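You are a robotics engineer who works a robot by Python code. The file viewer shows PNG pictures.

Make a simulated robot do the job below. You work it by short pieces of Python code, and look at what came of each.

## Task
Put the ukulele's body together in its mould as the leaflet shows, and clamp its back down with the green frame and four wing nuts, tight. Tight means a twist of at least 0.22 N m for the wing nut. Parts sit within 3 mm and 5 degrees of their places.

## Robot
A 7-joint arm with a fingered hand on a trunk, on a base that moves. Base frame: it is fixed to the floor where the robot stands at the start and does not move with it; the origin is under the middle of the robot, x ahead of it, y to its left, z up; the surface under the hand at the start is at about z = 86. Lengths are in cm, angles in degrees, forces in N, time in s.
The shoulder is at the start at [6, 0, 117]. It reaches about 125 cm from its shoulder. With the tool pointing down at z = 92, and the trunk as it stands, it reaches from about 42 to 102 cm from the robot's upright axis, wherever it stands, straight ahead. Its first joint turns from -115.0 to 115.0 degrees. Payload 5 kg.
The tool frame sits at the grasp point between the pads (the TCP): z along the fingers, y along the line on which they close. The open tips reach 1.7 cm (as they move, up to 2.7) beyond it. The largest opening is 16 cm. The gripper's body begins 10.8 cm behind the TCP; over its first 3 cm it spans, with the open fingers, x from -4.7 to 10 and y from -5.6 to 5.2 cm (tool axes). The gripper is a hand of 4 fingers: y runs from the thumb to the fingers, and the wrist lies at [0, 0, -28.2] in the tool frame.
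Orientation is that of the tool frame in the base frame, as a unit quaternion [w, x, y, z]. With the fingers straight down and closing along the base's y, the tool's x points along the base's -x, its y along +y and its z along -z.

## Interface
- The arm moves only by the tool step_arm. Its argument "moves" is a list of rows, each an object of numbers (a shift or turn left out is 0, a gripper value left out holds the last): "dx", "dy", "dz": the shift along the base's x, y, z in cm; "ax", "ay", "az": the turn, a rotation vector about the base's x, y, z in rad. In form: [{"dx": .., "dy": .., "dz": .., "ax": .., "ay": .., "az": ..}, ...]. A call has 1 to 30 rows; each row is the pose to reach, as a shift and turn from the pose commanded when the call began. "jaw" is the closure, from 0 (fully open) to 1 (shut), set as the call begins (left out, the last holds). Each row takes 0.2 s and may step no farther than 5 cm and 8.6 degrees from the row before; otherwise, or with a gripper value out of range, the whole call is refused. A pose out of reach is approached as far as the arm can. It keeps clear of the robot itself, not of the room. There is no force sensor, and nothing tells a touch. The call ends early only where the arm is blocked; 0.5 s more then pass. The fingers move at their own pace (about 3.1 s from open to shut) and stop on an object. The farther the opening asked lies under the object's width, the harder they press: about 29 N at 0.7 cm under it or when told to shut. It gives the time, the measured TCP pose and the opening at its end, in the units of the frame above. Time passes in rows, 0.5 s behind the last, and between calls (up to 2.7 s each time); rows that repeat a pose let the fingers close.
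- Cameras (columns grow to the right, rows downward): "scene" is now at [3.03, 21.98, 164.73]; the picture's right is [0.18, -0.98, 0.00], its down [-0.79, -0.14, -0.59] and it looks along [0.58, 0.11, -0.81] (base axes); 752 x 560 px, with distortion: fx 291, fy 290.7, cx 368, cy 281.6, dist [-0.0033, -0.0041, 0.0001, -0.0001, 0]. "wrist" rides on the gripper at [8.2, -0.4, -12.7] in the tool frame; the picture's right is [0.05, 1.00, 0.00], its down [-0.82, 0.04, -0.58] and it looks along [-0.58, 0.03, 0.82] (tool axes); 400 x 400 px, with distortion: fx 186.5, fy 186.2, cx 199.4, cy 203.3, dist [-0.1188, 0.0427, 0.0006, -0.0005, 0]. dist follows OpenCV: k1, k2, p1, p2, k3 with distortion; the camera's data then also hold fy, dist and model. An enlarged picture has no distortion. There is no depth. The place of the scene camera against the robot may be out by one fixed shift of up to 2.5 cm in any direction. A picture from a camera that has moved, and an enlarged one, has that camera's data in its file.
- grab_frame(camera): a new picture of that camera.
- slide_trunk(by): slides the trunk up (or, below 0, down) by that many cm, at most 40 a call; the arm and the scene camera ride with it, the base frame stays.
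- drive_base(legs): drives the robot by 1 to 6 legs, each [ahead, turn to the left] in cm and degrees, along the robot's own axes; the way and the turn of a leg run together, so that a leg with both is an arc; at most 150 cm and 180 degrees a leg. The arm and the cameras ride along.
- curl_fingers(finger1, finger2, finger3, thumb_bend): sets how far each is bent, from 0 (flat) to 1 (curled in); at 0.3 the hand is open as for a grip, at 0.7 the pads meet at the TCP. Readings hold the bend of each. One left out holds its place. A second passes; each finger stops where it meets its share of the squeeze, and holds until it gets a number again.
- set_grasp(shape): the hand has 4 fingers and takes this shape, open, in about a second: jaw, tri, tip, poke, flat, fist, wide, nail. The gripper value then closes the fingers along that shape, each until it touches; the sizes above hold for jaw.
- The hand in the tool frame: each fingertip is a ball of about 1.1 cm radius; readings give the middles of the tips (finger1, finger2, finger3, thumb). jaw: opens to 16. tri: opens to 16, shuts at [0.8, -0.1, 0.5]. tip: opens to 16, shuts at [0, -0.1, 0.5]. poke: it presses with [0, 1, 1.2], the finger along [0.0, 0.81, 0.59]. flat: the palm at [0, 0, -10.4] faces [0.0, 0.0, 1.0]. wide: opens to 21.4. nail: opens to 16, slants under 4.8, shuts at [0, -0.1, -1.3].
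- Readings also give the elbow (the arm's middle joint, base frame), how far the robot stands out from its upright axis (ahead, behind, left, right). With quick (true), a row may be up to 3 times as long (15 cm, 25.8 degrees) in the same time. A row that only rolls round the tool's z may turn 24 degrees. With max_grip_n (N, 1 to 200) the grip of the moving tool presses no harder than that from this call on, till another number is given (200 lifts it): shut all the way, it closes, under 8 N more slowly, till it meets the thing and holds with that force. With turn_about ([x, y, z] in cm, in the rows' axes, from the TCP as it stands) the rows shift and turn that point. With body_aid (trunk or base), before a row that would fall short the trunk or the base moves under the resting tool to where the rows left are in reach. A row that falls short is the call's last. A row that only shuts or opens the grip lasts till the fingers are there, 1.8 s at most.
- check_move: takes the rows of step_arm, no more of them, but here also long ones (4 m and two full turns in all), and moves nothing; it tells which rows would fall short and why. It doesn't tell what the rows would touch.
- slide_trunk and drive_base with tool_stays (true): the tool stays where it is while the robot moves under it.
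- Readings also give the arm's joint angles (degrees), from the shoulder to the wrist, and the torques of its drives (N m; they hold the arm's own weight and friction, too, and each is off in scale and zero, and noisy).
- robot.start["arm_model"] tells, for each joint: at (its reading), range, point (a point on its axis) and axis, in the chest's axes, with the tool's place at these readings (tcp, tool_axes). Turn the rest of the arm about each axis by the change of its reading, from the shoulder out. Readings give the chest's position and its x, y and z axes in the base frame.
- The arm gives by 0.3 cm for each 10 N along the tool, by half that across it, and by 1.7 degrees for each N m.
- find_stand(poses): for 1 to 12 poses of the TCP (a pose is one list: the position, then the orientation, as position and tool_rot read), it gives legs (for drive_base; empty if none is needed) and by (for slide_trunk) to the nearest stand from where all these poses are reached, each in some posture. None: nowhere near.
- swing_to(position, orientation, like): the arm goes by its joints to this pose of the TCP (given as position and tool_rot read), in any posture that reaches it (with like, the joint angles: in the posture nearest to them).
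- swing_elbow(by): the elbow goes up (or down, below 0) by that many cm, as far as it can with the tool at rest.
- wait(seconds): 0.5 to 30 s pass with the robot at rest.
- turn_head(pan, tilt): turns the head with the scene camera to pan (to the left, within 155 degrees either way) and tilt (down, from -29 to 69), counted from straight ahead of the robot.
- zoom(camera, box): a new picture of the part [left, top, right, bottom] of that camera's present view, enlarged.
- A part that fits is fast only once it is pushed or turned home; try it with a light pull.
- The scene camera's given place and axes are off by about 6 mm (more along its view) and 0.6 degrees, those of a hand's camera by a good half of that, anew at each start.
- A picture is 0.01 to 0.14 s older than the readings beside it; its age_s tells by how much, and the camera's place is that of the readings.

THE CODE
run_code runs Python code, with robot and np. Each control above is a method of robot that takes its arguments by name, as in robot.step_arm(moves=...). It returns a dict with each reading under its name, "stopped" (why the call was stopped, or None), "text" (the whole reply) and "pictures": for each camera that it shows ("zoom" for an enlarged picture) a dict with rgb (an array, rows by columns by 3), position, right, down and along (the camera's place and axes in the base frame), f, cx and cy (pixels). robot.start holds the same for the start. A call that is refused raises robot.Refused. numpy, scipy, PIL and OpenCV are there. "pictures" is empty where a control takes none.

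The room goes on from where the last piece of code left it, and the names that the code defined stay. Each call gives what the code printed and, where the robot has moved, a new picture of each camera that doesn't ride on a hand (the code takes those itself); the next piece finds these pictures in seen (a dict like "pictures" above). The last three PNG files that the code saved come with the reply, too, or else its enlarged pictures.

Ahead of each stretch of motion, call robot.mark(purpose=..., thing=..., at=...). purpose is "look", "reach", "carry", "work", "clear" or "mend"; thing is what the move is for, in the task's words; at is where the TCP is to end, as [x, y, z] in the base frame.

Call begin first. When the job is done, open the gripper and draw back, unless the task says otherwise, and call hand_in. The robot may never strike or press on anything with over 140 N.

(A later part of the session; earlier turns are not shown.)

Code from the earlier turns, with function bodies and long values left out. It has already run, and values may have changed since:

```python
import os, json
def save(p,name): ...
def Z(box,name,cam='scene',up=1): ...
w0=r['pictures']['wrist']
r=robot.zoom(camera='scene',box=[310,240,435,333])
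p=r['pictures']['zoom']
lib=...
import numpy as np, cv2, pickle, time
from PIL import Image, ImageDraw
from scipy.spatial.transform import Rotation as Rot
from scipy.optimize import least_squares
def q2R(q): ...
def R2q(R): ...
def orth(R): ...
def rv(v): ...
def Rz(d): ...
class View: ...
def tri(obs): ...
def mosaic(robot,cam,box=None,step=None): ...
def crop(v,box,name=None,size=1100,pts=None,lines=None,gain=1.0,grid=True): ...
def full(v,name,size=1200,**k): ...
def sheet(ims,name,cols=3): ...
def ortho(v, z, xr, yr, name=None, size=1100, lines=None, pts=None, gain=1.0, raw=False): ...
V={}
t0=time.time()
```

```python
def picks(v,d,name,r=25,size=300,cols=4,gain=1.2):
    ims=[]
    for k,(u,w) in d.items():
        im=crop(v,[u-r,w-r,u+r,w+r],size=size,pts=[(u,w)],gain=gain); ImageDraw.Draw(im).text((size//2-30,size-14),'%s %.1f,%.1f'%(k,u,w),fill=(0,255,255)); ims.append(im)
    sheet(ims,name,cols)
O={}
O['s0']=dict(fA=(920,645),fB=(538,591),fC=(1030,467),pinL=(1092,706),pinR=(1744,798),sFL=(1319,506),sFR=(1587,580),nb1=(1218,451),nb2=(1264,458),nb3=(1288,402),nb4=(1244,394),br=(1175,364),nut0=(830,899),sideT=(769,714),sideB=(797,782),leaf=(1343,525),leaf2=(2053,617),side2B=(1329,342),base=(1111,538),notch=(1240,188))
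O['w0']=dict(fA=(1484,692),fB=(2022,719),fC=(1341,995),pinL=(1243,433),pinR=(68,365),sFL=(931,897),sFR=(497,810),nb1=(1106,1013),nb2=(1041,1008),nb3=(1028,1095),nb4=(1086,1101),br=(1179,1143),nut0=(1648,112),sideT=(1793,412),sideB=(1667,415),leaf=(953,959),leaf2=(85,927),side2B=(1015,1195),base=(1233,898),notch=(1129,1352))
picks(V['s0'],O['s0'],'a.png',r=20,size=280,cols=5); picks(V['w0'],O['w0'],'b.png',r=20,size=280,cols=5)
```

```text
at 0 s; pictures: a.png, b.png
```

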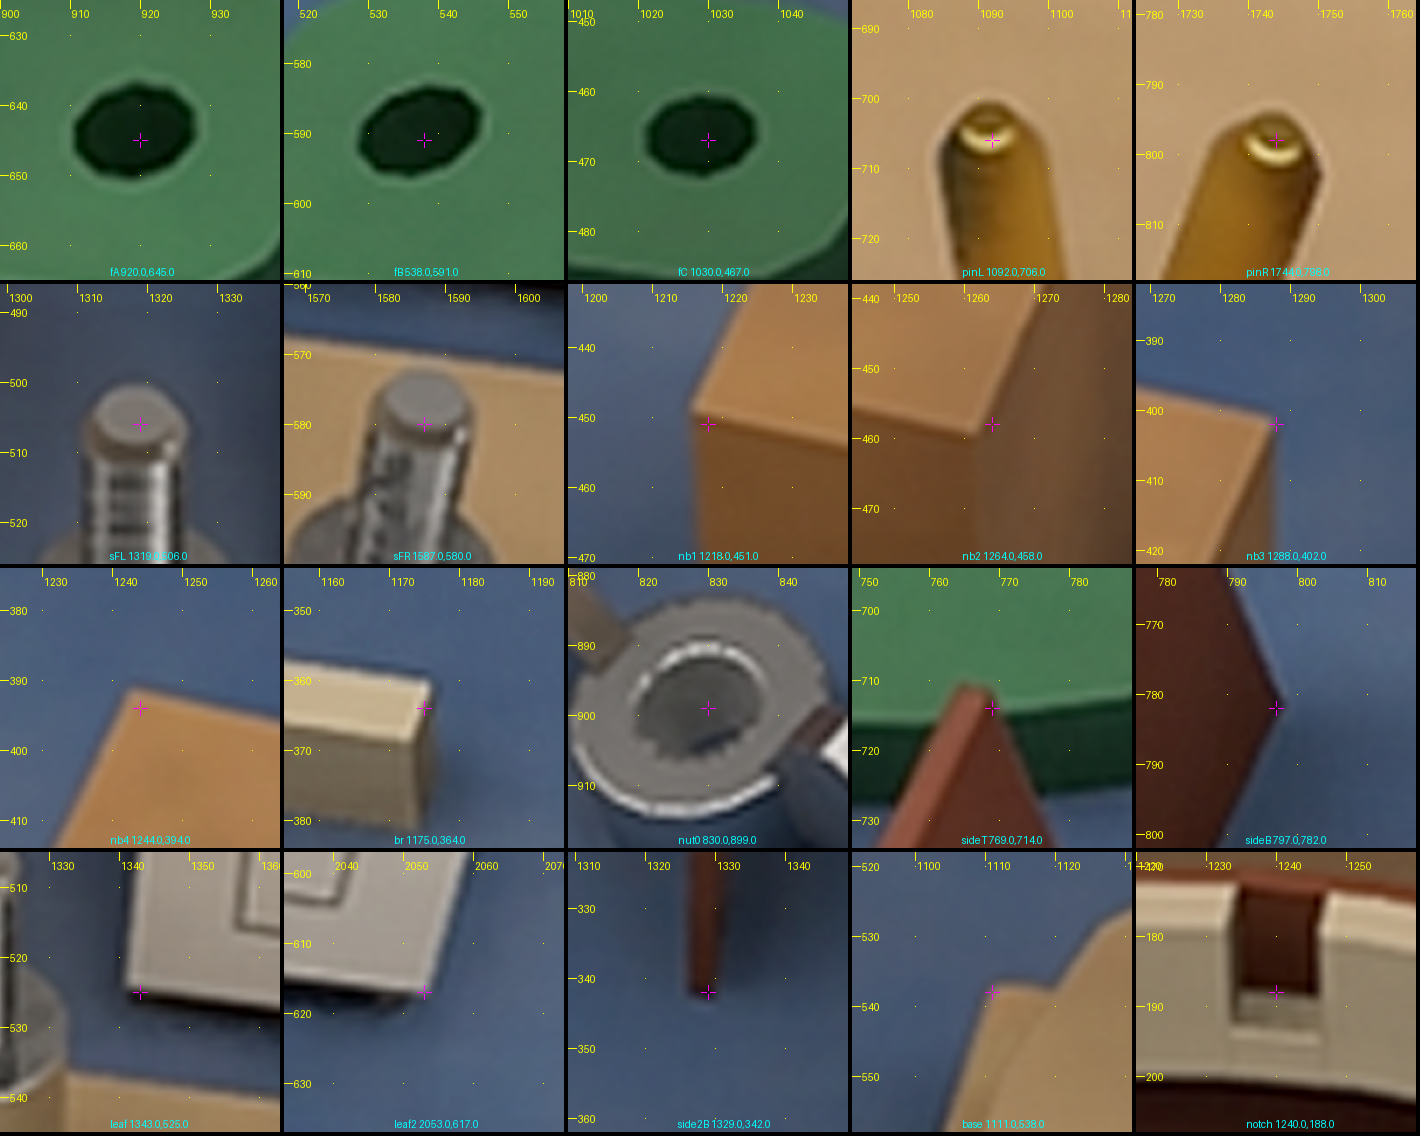

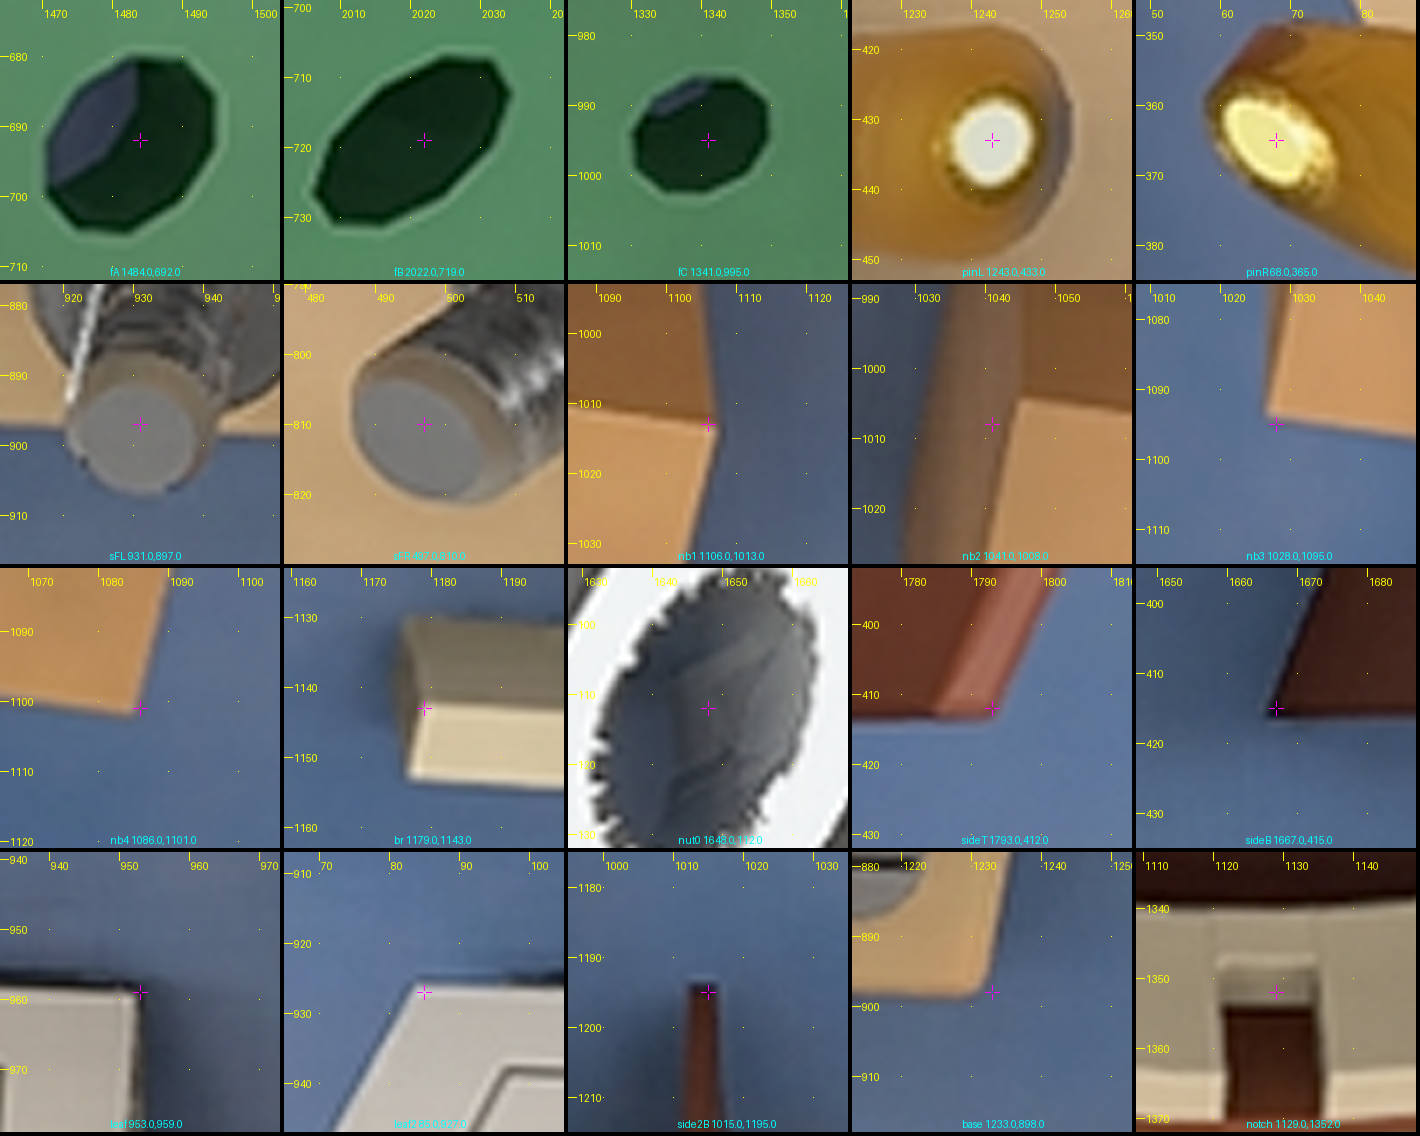

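```python
O['s0']=dict(fA=(919.1,643.7),fB=(537.3,589.9),fC=(1029.0,466.4),pinL=(1091.3,703.4),pinR=(1744.1,797.1),sFL=(1318.1,504.6),sFR=(1587,576.6),nb1=(1215.7,448.7),nb2=(1261.6,459.3),nb3=(1287.7,401.1),nb4=(1242.6,391.3),br=(1173.4,368.7),br2=(1175.9,360.3),nut0=(828.9,898.6),sideT=(766.6,710.9),sideB=(798,781.7),leaf=(1341,524.7),leaf2=(2053.9,617.1),side2B=(1327.9,342.7),base=(1110.1,536.9),notch=(1240,194.9))
O['w0']=dict(fA=(1482.6,692.7),fB=(2020.3,719.4),fC=(1339.9,994.3),pinL=(1243,433),pinR=(66.9,364.7),sFL=(930.6,899.4),sFR=(496.1,811.9),nb1=(1107.3,1013.3),nb2=(1044.9,1004.4),nb3=(1026.7,1093.4),nb4=(1085.3,1102),br=(1178,1142.1),br2=(1176.9,1153),nut0=(1647,114),sideT=(1789.1,413.4),sideB=(1665.6,416.4),leaf=(952.6,959),leaf2=(83.7,926),side2B=(1014.3,1193.9),base=(1231.3,898.7),notch=(1127.9,1347.1))
for k in O['s0']:
    print(k,*tri([(V[n],O[n][k]) for n in O]))
# fingertips in both views
def tool(p,q,P): return np.array(p)+np.array(P)@q2R(q).T
ft=tool(robot.start['position'],robot.start['tool_rot'],robot.start['fingertips'])
def circ(v,P,r):
    d=np.linalg.norm(P-v.pos); a=(P-v.pos)/d; e1=np.cross(a,[0.3,0.2,0.9]); e1/=np.linalg.norm(e1); e2=np.cross(a,e1)
    t=np.linspace(0,2*np.pi,40); rr=r*np.sqrt(1-(r/d)**2)
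    return v.proj(P-a*r*r/d+rr*(np.cos(t)[:,None]*e1+np.sin(t)[:,None]*e2))
crop(V['s0'],[900,0,1500,450],'a.png',lines=[circ(V['s0'],P,1.1) for P in ft],gain=1.6)
crop(V['w0'],[350,700,1900,1400],'b.png',size=1500,lines=[circ(V['w0'],P,1.1) for P in ft],gain=1.6)
```

```text
fA [60.97  55.303 84.517] [0.6064993358715776, 0.6064993358715551]
fB [60.962 79.54  84.268] [0.3238979280864521, 0.32389792808645923]
fC [77.173 53.343 83.129] [0.6917570055610434, 0.6917570055610712]
pinL [52.25  41.559 93.959] [0.6764400897363019, 0.6764400897363024]
pinR [52.08   9.483 95.414] [0.7261158956143822, 0.7261158956143942]
sFL [65.832 32.396 96.577] [0.792590256626242, 0.7925902566262246]
sFR [63.168 18.176 97.008] [0.7189950860694169, 0.718995086069439]
nb1 [73.286 39.682 91.752] [0.8185979110171613, 0.8185979110171674]
nb2 [72.444 36.809 92.423] [0.8235669010921197, 0.8235669010921244]
nb3 [76.168 36.079 93.762] [0.7892723139560168, 0.7892723139560353]
nb4 [77.185 38.893 92.985] [0.8262706940140532, 0.8262706940140645]
br [85.277 45.261 86.028] [0.8889221498105216, 0.888922149810535]
br2 [86.021 45.274 86.102] [0.8778697851951583, 0.8778697851951425]
nut0 [43.38  54.379 85.331] [0.5731725306200074, 0.5731725306199916]
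sideT [50.969 59.496 90.355] [0.4559175857052456, 0.4559175857052521]
sideB [50.942 59.298 83.748] [0.5419294319966471, 0.5419294319966388]
leaf [73.234 32.294 87.035] [0.8263538901321241, 0.8263538901321364]
leaf2 [73.309 -8.721 87.411] [0.6345802905901422, 0.6345802905901466]
side2B [85.195 35.489 90.47 ] [0.703308044956459, 0.7033080449564743]
base [70.633 45.938 85.319] [0.8115647204822918, 0.811564720482308]
notch [ 74.472  38.685 108.928] [0.2483420176685118, 0.24834201766849448]
at 0 s; pictures: a.png, b.png
```

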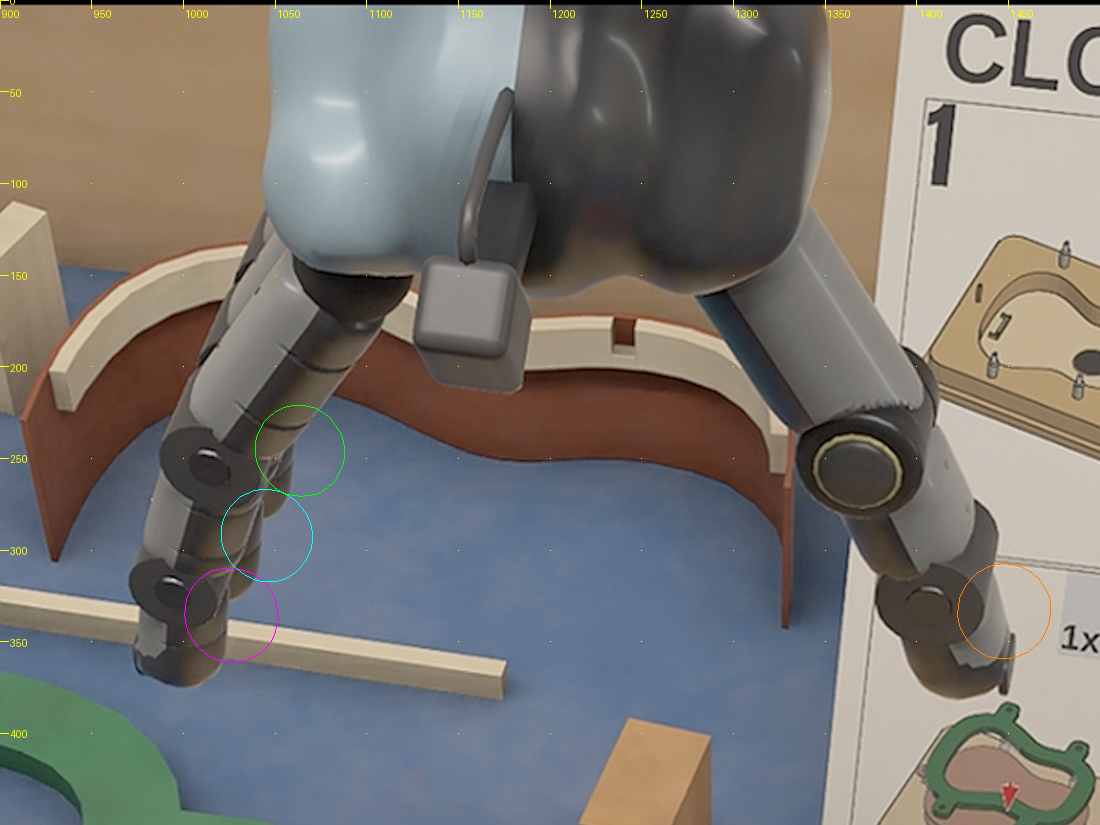

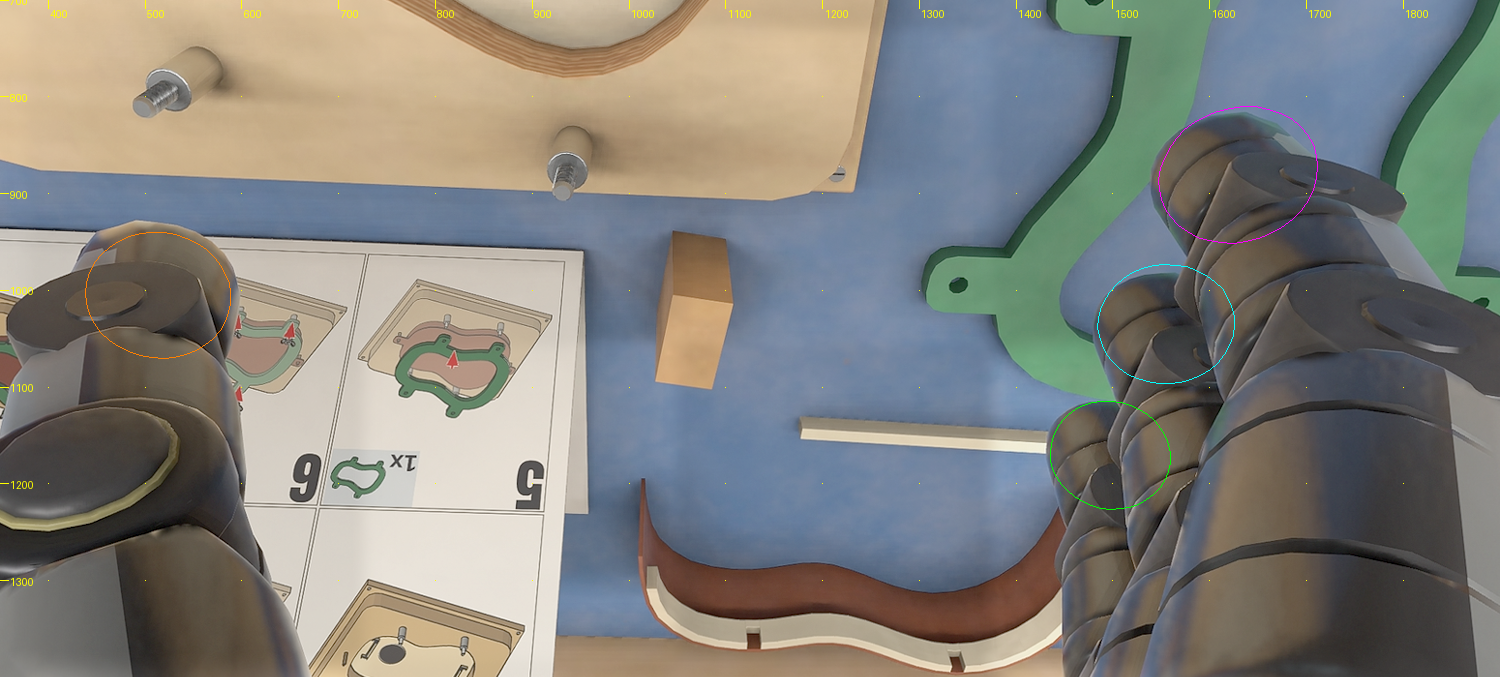

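```python
lib2=r'''
CAL=dict(wt=np.zeros(3),wr=np.zeros(3),st=np.zeros(3),sr=np.zeros(3),wf=0.,sf=0.)
def apply_cal(v,C=None,dp=None):
    C=C or CAL
    if not hasattr(v,'f0'): v.f0=v.f
    if v.cam=='wrist':
        v.R=rv(C['wr'])@v.R0; v.pos=v.pos0+C['wt']@v.R0; v.f=v.f0*(1+C['wf'])
    else:
        v.R=rv(C['sr'])@v.R0; v.pos=v.pos0+C['st']; v.f=v.f0*(1+C['sf'])
    if dp is None: dp=getattr(v,'dp',None)
    if dp is not None:
        v.pos=v.pos+dp[:3]; v.R=v.R@rv(dp[3:]).T
    return v
def BA(V,O,PT,known=(),same=(),zprior=(),sig=0.7,sp=0.03,sr=0.0007,verbose=True):
    names=[n for n in O if len(O[n])]
    cnt={}
    for n in names:
        for k in O[n]: cnt[k]=cnt.get(k,0)+1
    keys=[k for k in cnt if cnt[k]>1]
    for n in names: apply_cal(V[n])
    P0=np.array([PT[k] if k in PT else tri([(V[n],O[n][k]) for n in names if k in O[n]])[0] for k in keys])
    idx={k:i for i,k in enumerate(keys)}
    ob={n:([idx[k] for k in O[n] if k in idx],np.array([O[n][k] for k in O[n] if k in idx],float).reshape(-1,2)) for n in names}
    nv=len(names)
    def un(x):
        return dict(wt=x[0:3],wr=x[3:6],st=x[6:9],sr=x[9:12],wf=x[12],sf=x[13]),x[14:14+6*nv].reshape(nv,6),x[14+6*nv:].reshape(-1,3)
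    def res(x):
        C,D,P=un(x); r=[C['wt']/0.25,C['wr']/0.005,C['st']/1.5,C['sr']/0.008,[C['wf']/0.004,C['sf']/0.004]]
        for n,d in zip(names,D):
            v=apply_cal(V[n],C,d); k=getattr(v,'loose',1.0); r+=[d[:3]/sp/k,d[3:]/sr/k]
            e=((v.proj(P[ob[n][0]])-ob[n][1])/sig/(1 if v.cam=='scene' else 1.5)).ravel(); r.append(np.sign(e)*np.sqrt(2*4*(np.sqrt(1+e*e/4)-1)+1e-18))
        for n,Q,uv,s in known: r.append((V[n].proj(Q)-uv)/s)
        for g in same:
            g=[idx[k] for k in g if k in idx]
            if len(g)>1: z=P[g,2]; r.append((z-z.mean())/0.02)
        for k,z,s in zprior: r.append([(P[idx[k],2]-z)/s])
        return np.concatenate(r)
    x0=np.concatenate([CAL['wt'],CAL['wr'],CAL['st'],CAL['sr'],[CAL['wf'],CAL['sf']],np.zeros(6*nv),P0.ravel()])
    S=least_squares(res,x0,x_scale='jac'); C,D,P=un(S.x); CAL.update(C)
    cov=np.linalg.pinv(S.jac.T@S.jac); sd=np.sqrt(np.diag(cov))
    for n,d in zip(names,D): V[n].dp=d.copy(); apply_cal(V[n])
    for k in keys: PT[k]=P[idx[k]].copy()
    if verbose:
        print('cost',S.cost,'n',len(S.fun)-len(S.x)); print({k:np.round(v,4) for k,v in C.items()}); print('sd',sd[:14])
        for n,d in zip(names,D):
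            e=V[n].proj(P[ob[n][0]])-ob[n][1]; en=np.linalg.norm(e,axis=1)
            print(n,d[:3],np.degrees(d[3:]),'rms %.2f'%np.sqrt((en**2).mean()) if len(en) else '',[(keys[i],round(float(a),1)) for i,a in zip(ob[n][0],en) if a>2.5])
    return {k:sd[14+6*nv+3*idx[k]:14+6*nv+3*idx[k]+3] for k in keys}
'''
open('mylib2.py','w').write(lib2); exec(lib2)
PT={}
known=[('s0',ft[0],np.array([998,350.]),3),('s0',ft[3],np.array([1423,355.]),4),('w0',ft[1],V['w0'].proj(ft[1])+[-3,5],8),('w0',ft[2],V['w0'].proj(ft[2])+[-3,1],8)]
same=[['fA','fB','fC'],['pinL','pinR'],['sFL','sFR'],['nb1','nb2','nb3','nb4'],['br','br2'],['sideB','side2B'],['leaf','leaf2']]
sd=BA(V,O,PT,known,same,[('sideB',86,0.5)])
for k in PT: print(k,PT[k],sd[k])
```

```text
cost 4.034326605969429 n 47
{'wt': array([ 0.008, -0.013,  0.003]), 'wr': array([ 0.001, -0.004,  0.   ]), 'st': array([ 1.27 , -0.37 ,  0.213]), 'sr': array([ 0.003, -0.008,  0.002]), 'wf': np.float64(-0.0004), 'sf': np.float64(0.0009)}
sd [0.109 0.103 0.191 0.004 0.003 0.003 0.512 0.318 0.501 0.004 0.003 0.003 0.004 0.004]
s0 [ 0.001 -0.     0.   ] [-0.003  0.001 -0.001] rms 0.17 []
w0 [-0.  0. -0.] [ 0.004 -0.001  0.003] rms 0.28 []
fA [60.334 53.574 87.236] [0.206 0.197 0.365]
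fB [60.164 76.341 87.234] [0.239 0.385 0.365]
fC [74.727 51.187 87.235] [0.297 0.193 0.365]
pinL [52.372 40.746 95.43 ] [0.162 0.122 0.289]
pinR [52.6    8.923 95.429] [0.213 0.259 0.29 ]
sFL [66.34  31.888 96.611] [0.22  0.116 0.29 ]
sFR [63.942 17.483 96.612] [0.225 0.193 0.289]
nb1 [73.222 39.039 92.531] [0.283 0.132 0.347]
nb2 [72.895 36.288 92.53 ] [0.282 0.126 0.347]
nb3 [77.777 35.689 92.531] [0.322 0.136 0.347]
nb4 [78.116 38.456 92.53 ] [0.324 0.141 0.348]
br [84.46  44.358 87.481] [0.512 0.204 0.538]
br2 [85.249 44.385 87.481] [0.521 0.206 0.538]
nut0 [43.778 53.088 87.13 ] [0.197 0.2   0.357]
sideT [50.963 57.717 92.496] [0.177 0.226 0.313]
sideB [50.946 57.606 86.031] [0.194 0.227 0.362]
leaf [74.051 31.773 86.63 ] [0.298 0.137 0.389]
leaf2 [74.46  -9.945 86.632] [0.366 0.428 0.389]
side2B [90.21  35.349 86.031] [0.447 0.173 0.363]
base [69.677 44.779 87.702] [0.277 0.158 0.404]
notch [98.239 42.75  90.708] [1.602 0.366 1.253]
at 0 s; pictures: none, as the robot has not moved
```

```python
s0,w0=V['s0'],V['w0']
ims=[crop(s0,[1120,730,1260,870],size=700,gain=1.2),crop(s0,[1540,790,1680,930],size=700,gain=1.2),crop(w0,[980,300,1220,540],size=700),crop(w0,[280,240,560,520],size=700)]
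sheet(ims,'a.png',2)
ims=[crop(s0,[1270,490,1370,590],size=450,gain=1.3),crop(s0,[1530,560,1630,660],size=450,gain=1.3),crop(s0,[1165,950,1265,1050],size=450,gain=1.3),crop(s0,[1490,950,1590,1050],size=450,gain=1.3),crop(w0,[880,810,990,920],size=450),crop(w0,[470,720,590,840],size=450),crop(s0,[1050,680,1150,780],size=450),crop(s0,[1690,770,1790,870],size=450),crop(w0,[40,280,200,440],size=450)]
sheet(ims,'b.png',3)
```

```text
at 0 s; pictures: a.png, b.png
```

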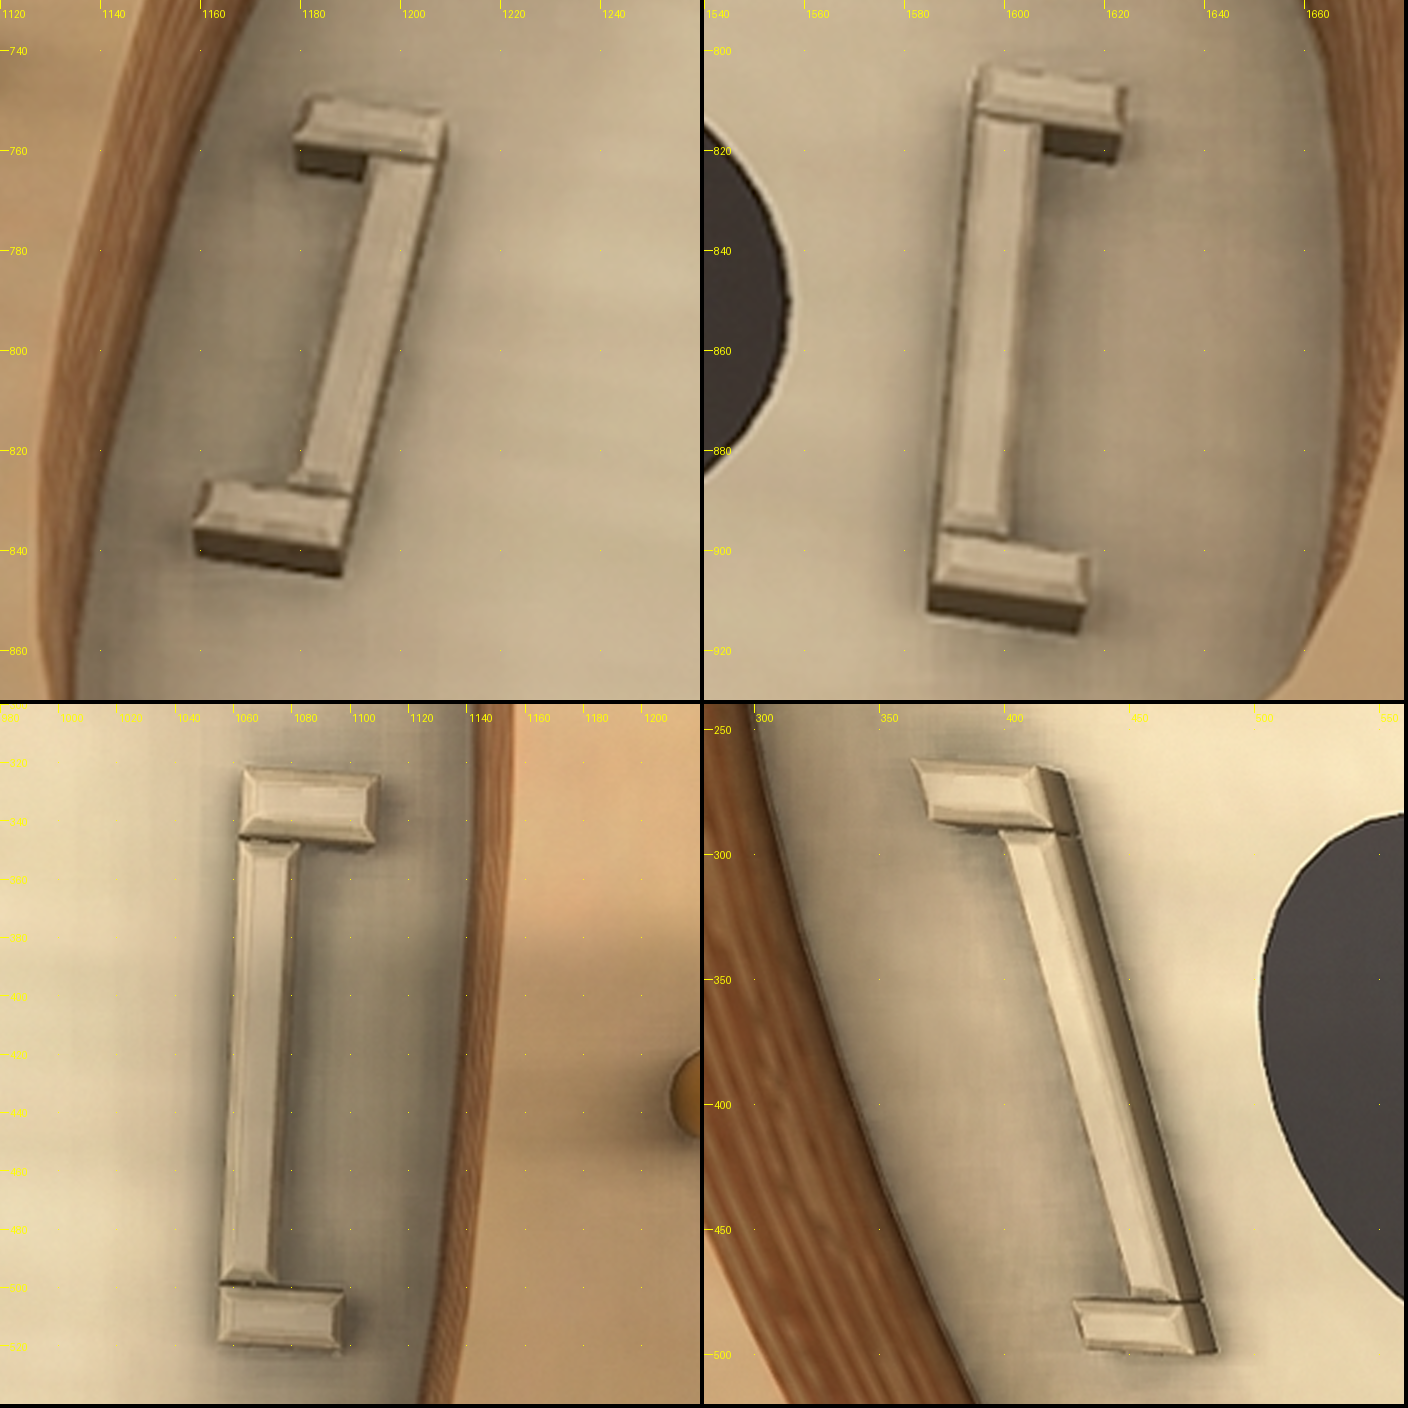

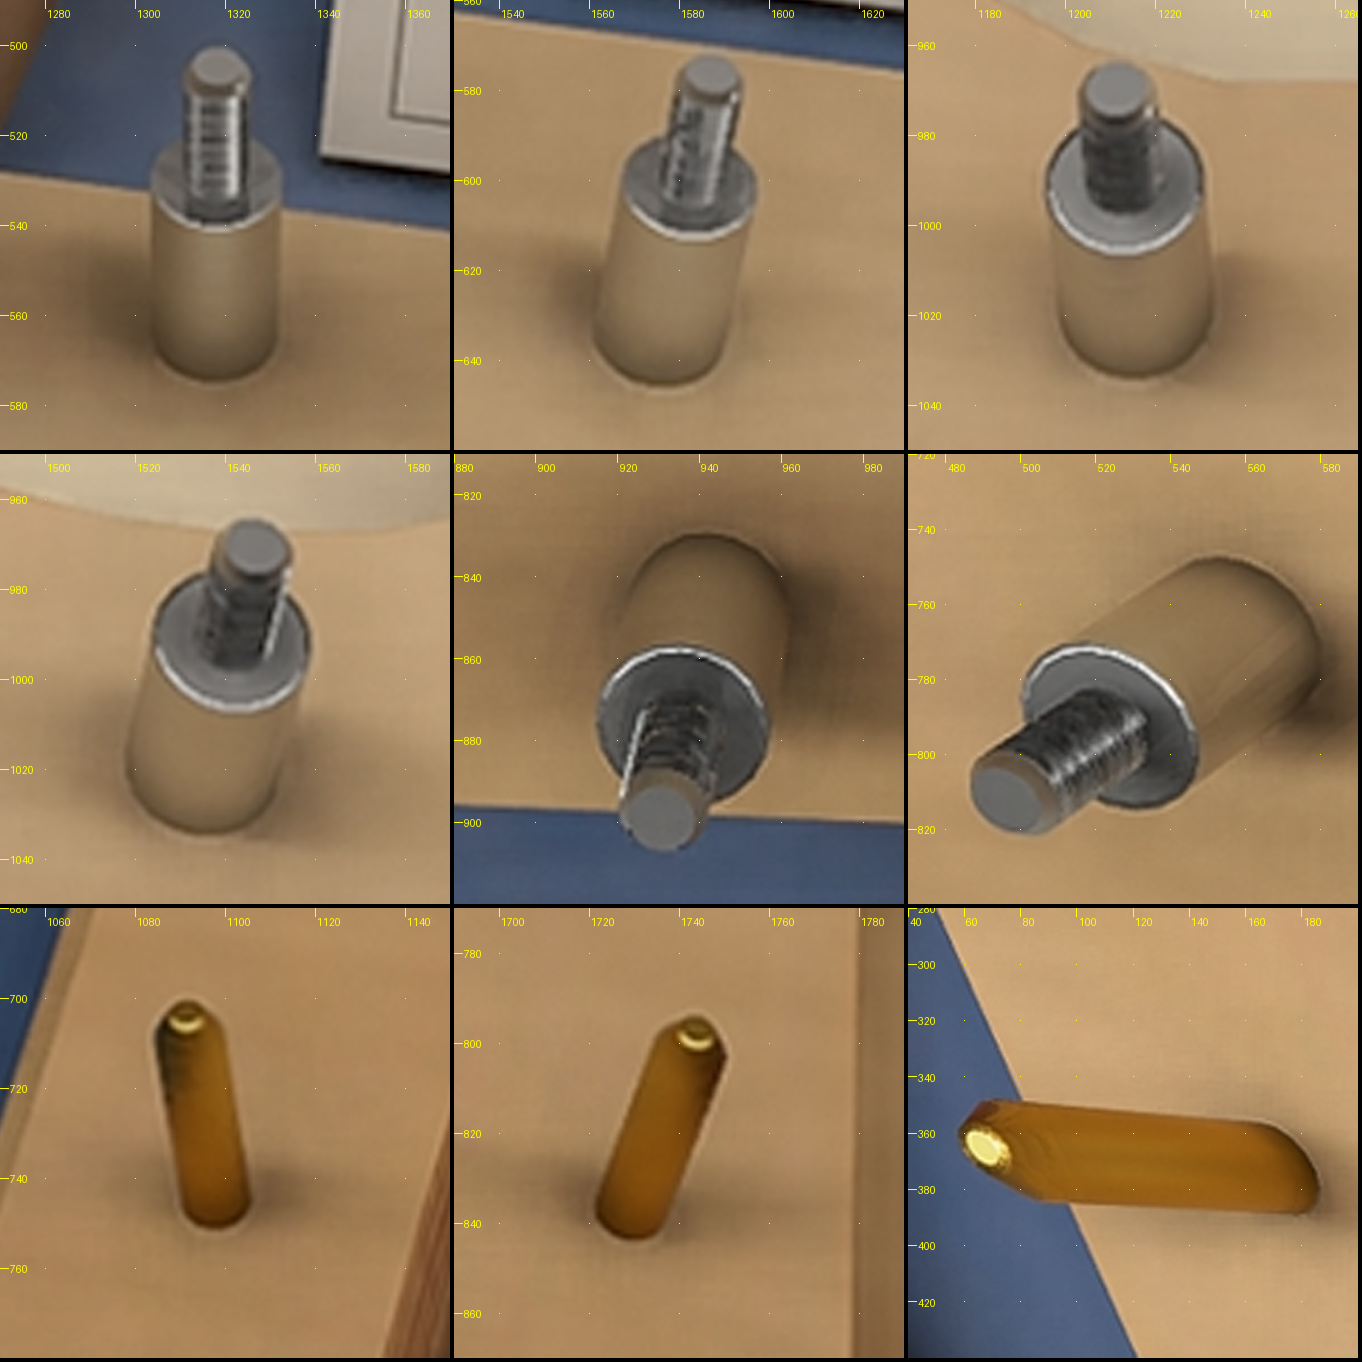

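```python
O['s0'].update(cTF=(1194,755.6),cTN=(1174.4,832.4),cNF=(1609.2,809.6),cNN=(1601.4,903.2),sNL=(1211.4,969.8),sNR=(1546.2,970.4),kFL=(1318,530.7),kFR=(1582.2,601.6),bFL=(1317.8,564.4),bpR=(1729.3,837.6))
O['w0'].update(cTN=(1086.6,334.6),cTF=(1076.3,510.5),cNN=(392,276.4),cNF=(451.2,488),kFL=(936.2,877),kFR=(523.9,792.3),bFL=(941.4,847.7),bpR=(171.3,372.5))
same+=[['cTF','cTN','cNF','cNN'],['kFL','kFR'],['bFL','bpR']]
sd=BA(V,O,PT,known,same,[('sideB',86,0.3)])
for k in PT: print(k,PT[k],sd[k])
for k in ['sNL','sNR']: print(k,s0.onz(O['s0'][k],PT['sFL'][2]))
print('floor', s0.onz((1159.5,841),87.9), s0.onz((1158.6,836),PT['cTN'][2]-0.05))
zt=PT['bFL'][2]
ortho(s0,zt,[32,72],[2,48],'a.png',size=1300)
ims=[ortho(s0,87.8,[40,66],[8,42],size=1000),ortho(w0,87.8,[40,66],[8,42],size=1000)]
sheet(ims,'b.png',1)
```

```text
cost 5.084887404085035 n 63
{'wt': array([ 0.008, -0.011,  0.007]), 'wr': array([ 0.001, -0.005, -0.   ]), 'st': array([ 1.308, -0.387,  0.262]), 'sr': array([ 0.004, -0.007,  0.001]), 'wf': np.float64(-0.0), 'sf': np.float64(0.0008)}
sd [0.106 0.099 0.187 0.004 0.003 0.003 0.462 0.307 0.473 0.003 0.003 0.003 0.004 0.004]
s0 [ 0.001 -0.     0.   ] [-0.003  0.001 -0.001] rms 0.20 []
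w0 [-0.  0. -0.] [ 0.004 -0.001  0.003] rms 0.29 []
fA [60.331 53.594 87.213] [0.186 0.16  0.271]
fB [60.164 76.377 87.211] [0.224 0.306 0.271]
fC [74.722 51.201 87.213] [0.244 0.162 0.272]
pinL [52.37  40.759 95.408] [0.155 0.112 0.219]
pinR [52.597  8.924 95.404] [0.207 0.229 0.219]
sFL [66.345 31.896 96.581] [0.186 0.115 0.223]
sFR [63.944 17.485 96.581] [0.198 0.177 0.222]
nb1 [73.223 39.05  92.502] [0.235 0.125 0.272]
nb2 [72.896 36.298 92.501] [0.234 0.122 0.272]
nb3 [77.776 35.698 92.501] [0.265 0.133 0.273]
nb4 [78.116 38.466 92.501] [0.266 0.135 0.273]
br [84.466 44.373 87.441] [0.458 0.19  0.472]
br2 [85.254 44.399 87.441] [0.466 0.191 0.472]
nut0 [43.768 53.109 87.117] [0.195 0.168 0.266]
sideT [50.957 57.736 92.486] [0.173 0.183 0.235]
sideB [50.939 57.63  86.011] [0.189 0.181 0.26 ]
leaf [74.07  31.784 86.566] [0.246 0.135 0.301]
leaf2 [74.471 -9.962 86.568] [0.321 0.363 0.3  ]
side2B [90.188 35.357 86.011] [0.356 0.169 0.262]
base [69.676 44.794 87.675] [0.239 0.141 0.324]
notch [98.292 42.772 90.626] [1.562 0.358 1.223]
cTF [54.828 36.477 88.479] [0.175 0.112 0.256]
cTN [49.971 36.451 88.479] [0.177 0.116 0.256]
cNF [55.349 14.526 88.483] [0.208 0.196 0.257]
cNN [49.739 14.49  88.479] [0.209 0.199 0.256]
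kFL [66.352 31.889 94.541] [0.19  0.116 0.234]
kFR [63.954 17.459 94.545] [0.202 0.178 0.234]
bFL [66.298 31.851 91.799] [0.199 0.118 0.243]
bpR [52.589  8.892 91.797] [0.213 0.229 0.242]
sNL [38.559 31.726 96.581]
sNR [41.137 17.35  96.581]
floor [49.665 37.191 87.9  ] [49.639 37.198 88.429]
at 0 s; pictures: a.png, b.png
```

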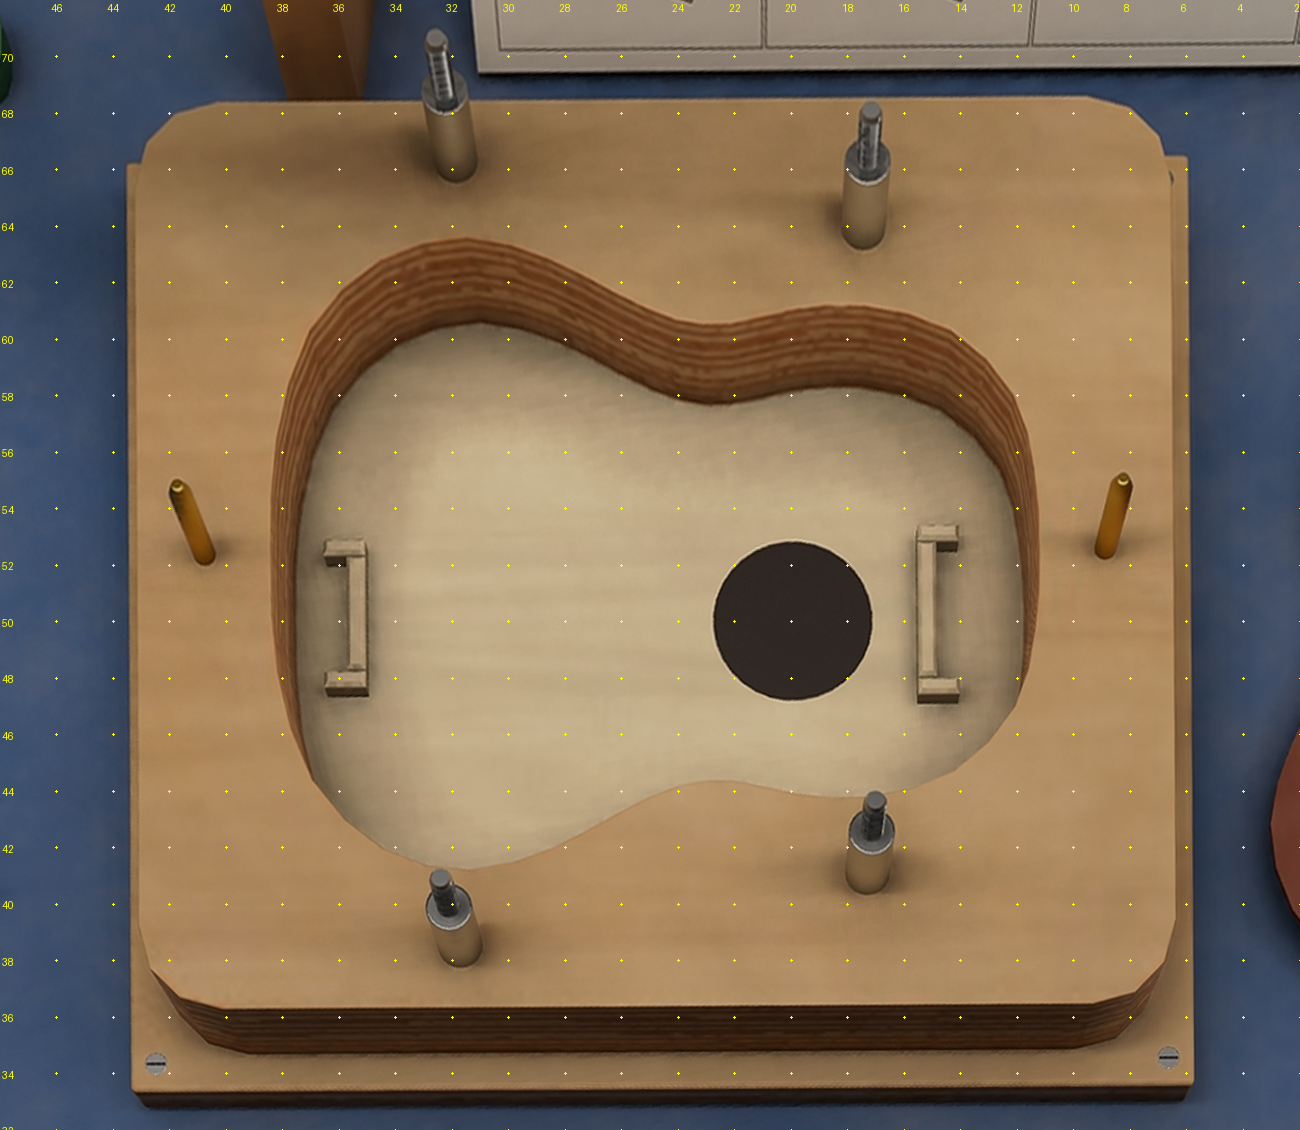

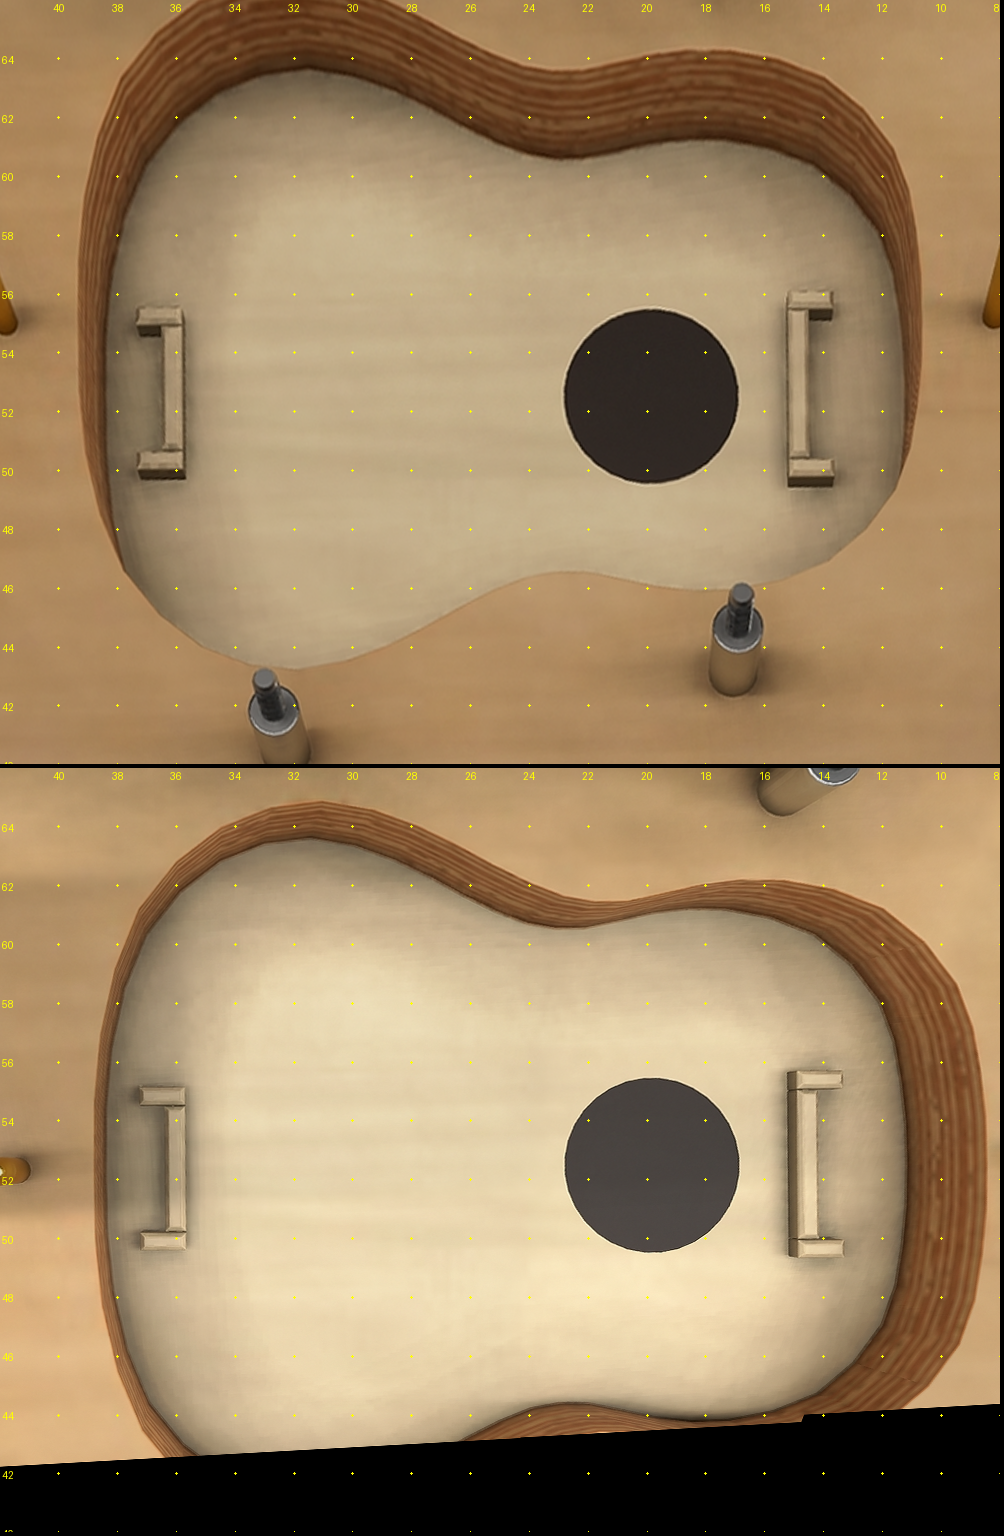

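```python
ortho(s0,92.5,[36,56],[54,88],'a.png',size=1400,gain=1.3)
ortho(s0,87.2,[30,105],[28,95],'b.png',size=1400,gain=1.3)
ims=[ortho(s0,92.5,[86,106],[32,72],size=1400,gain=1.3),ortho(w0,92.5,[86,106],[32,72],size=1400,gain=1.3)]
sheet(ims,'c.png',1)
```

```text
at 0 s; pictures: a.png, b.png, c.png
```

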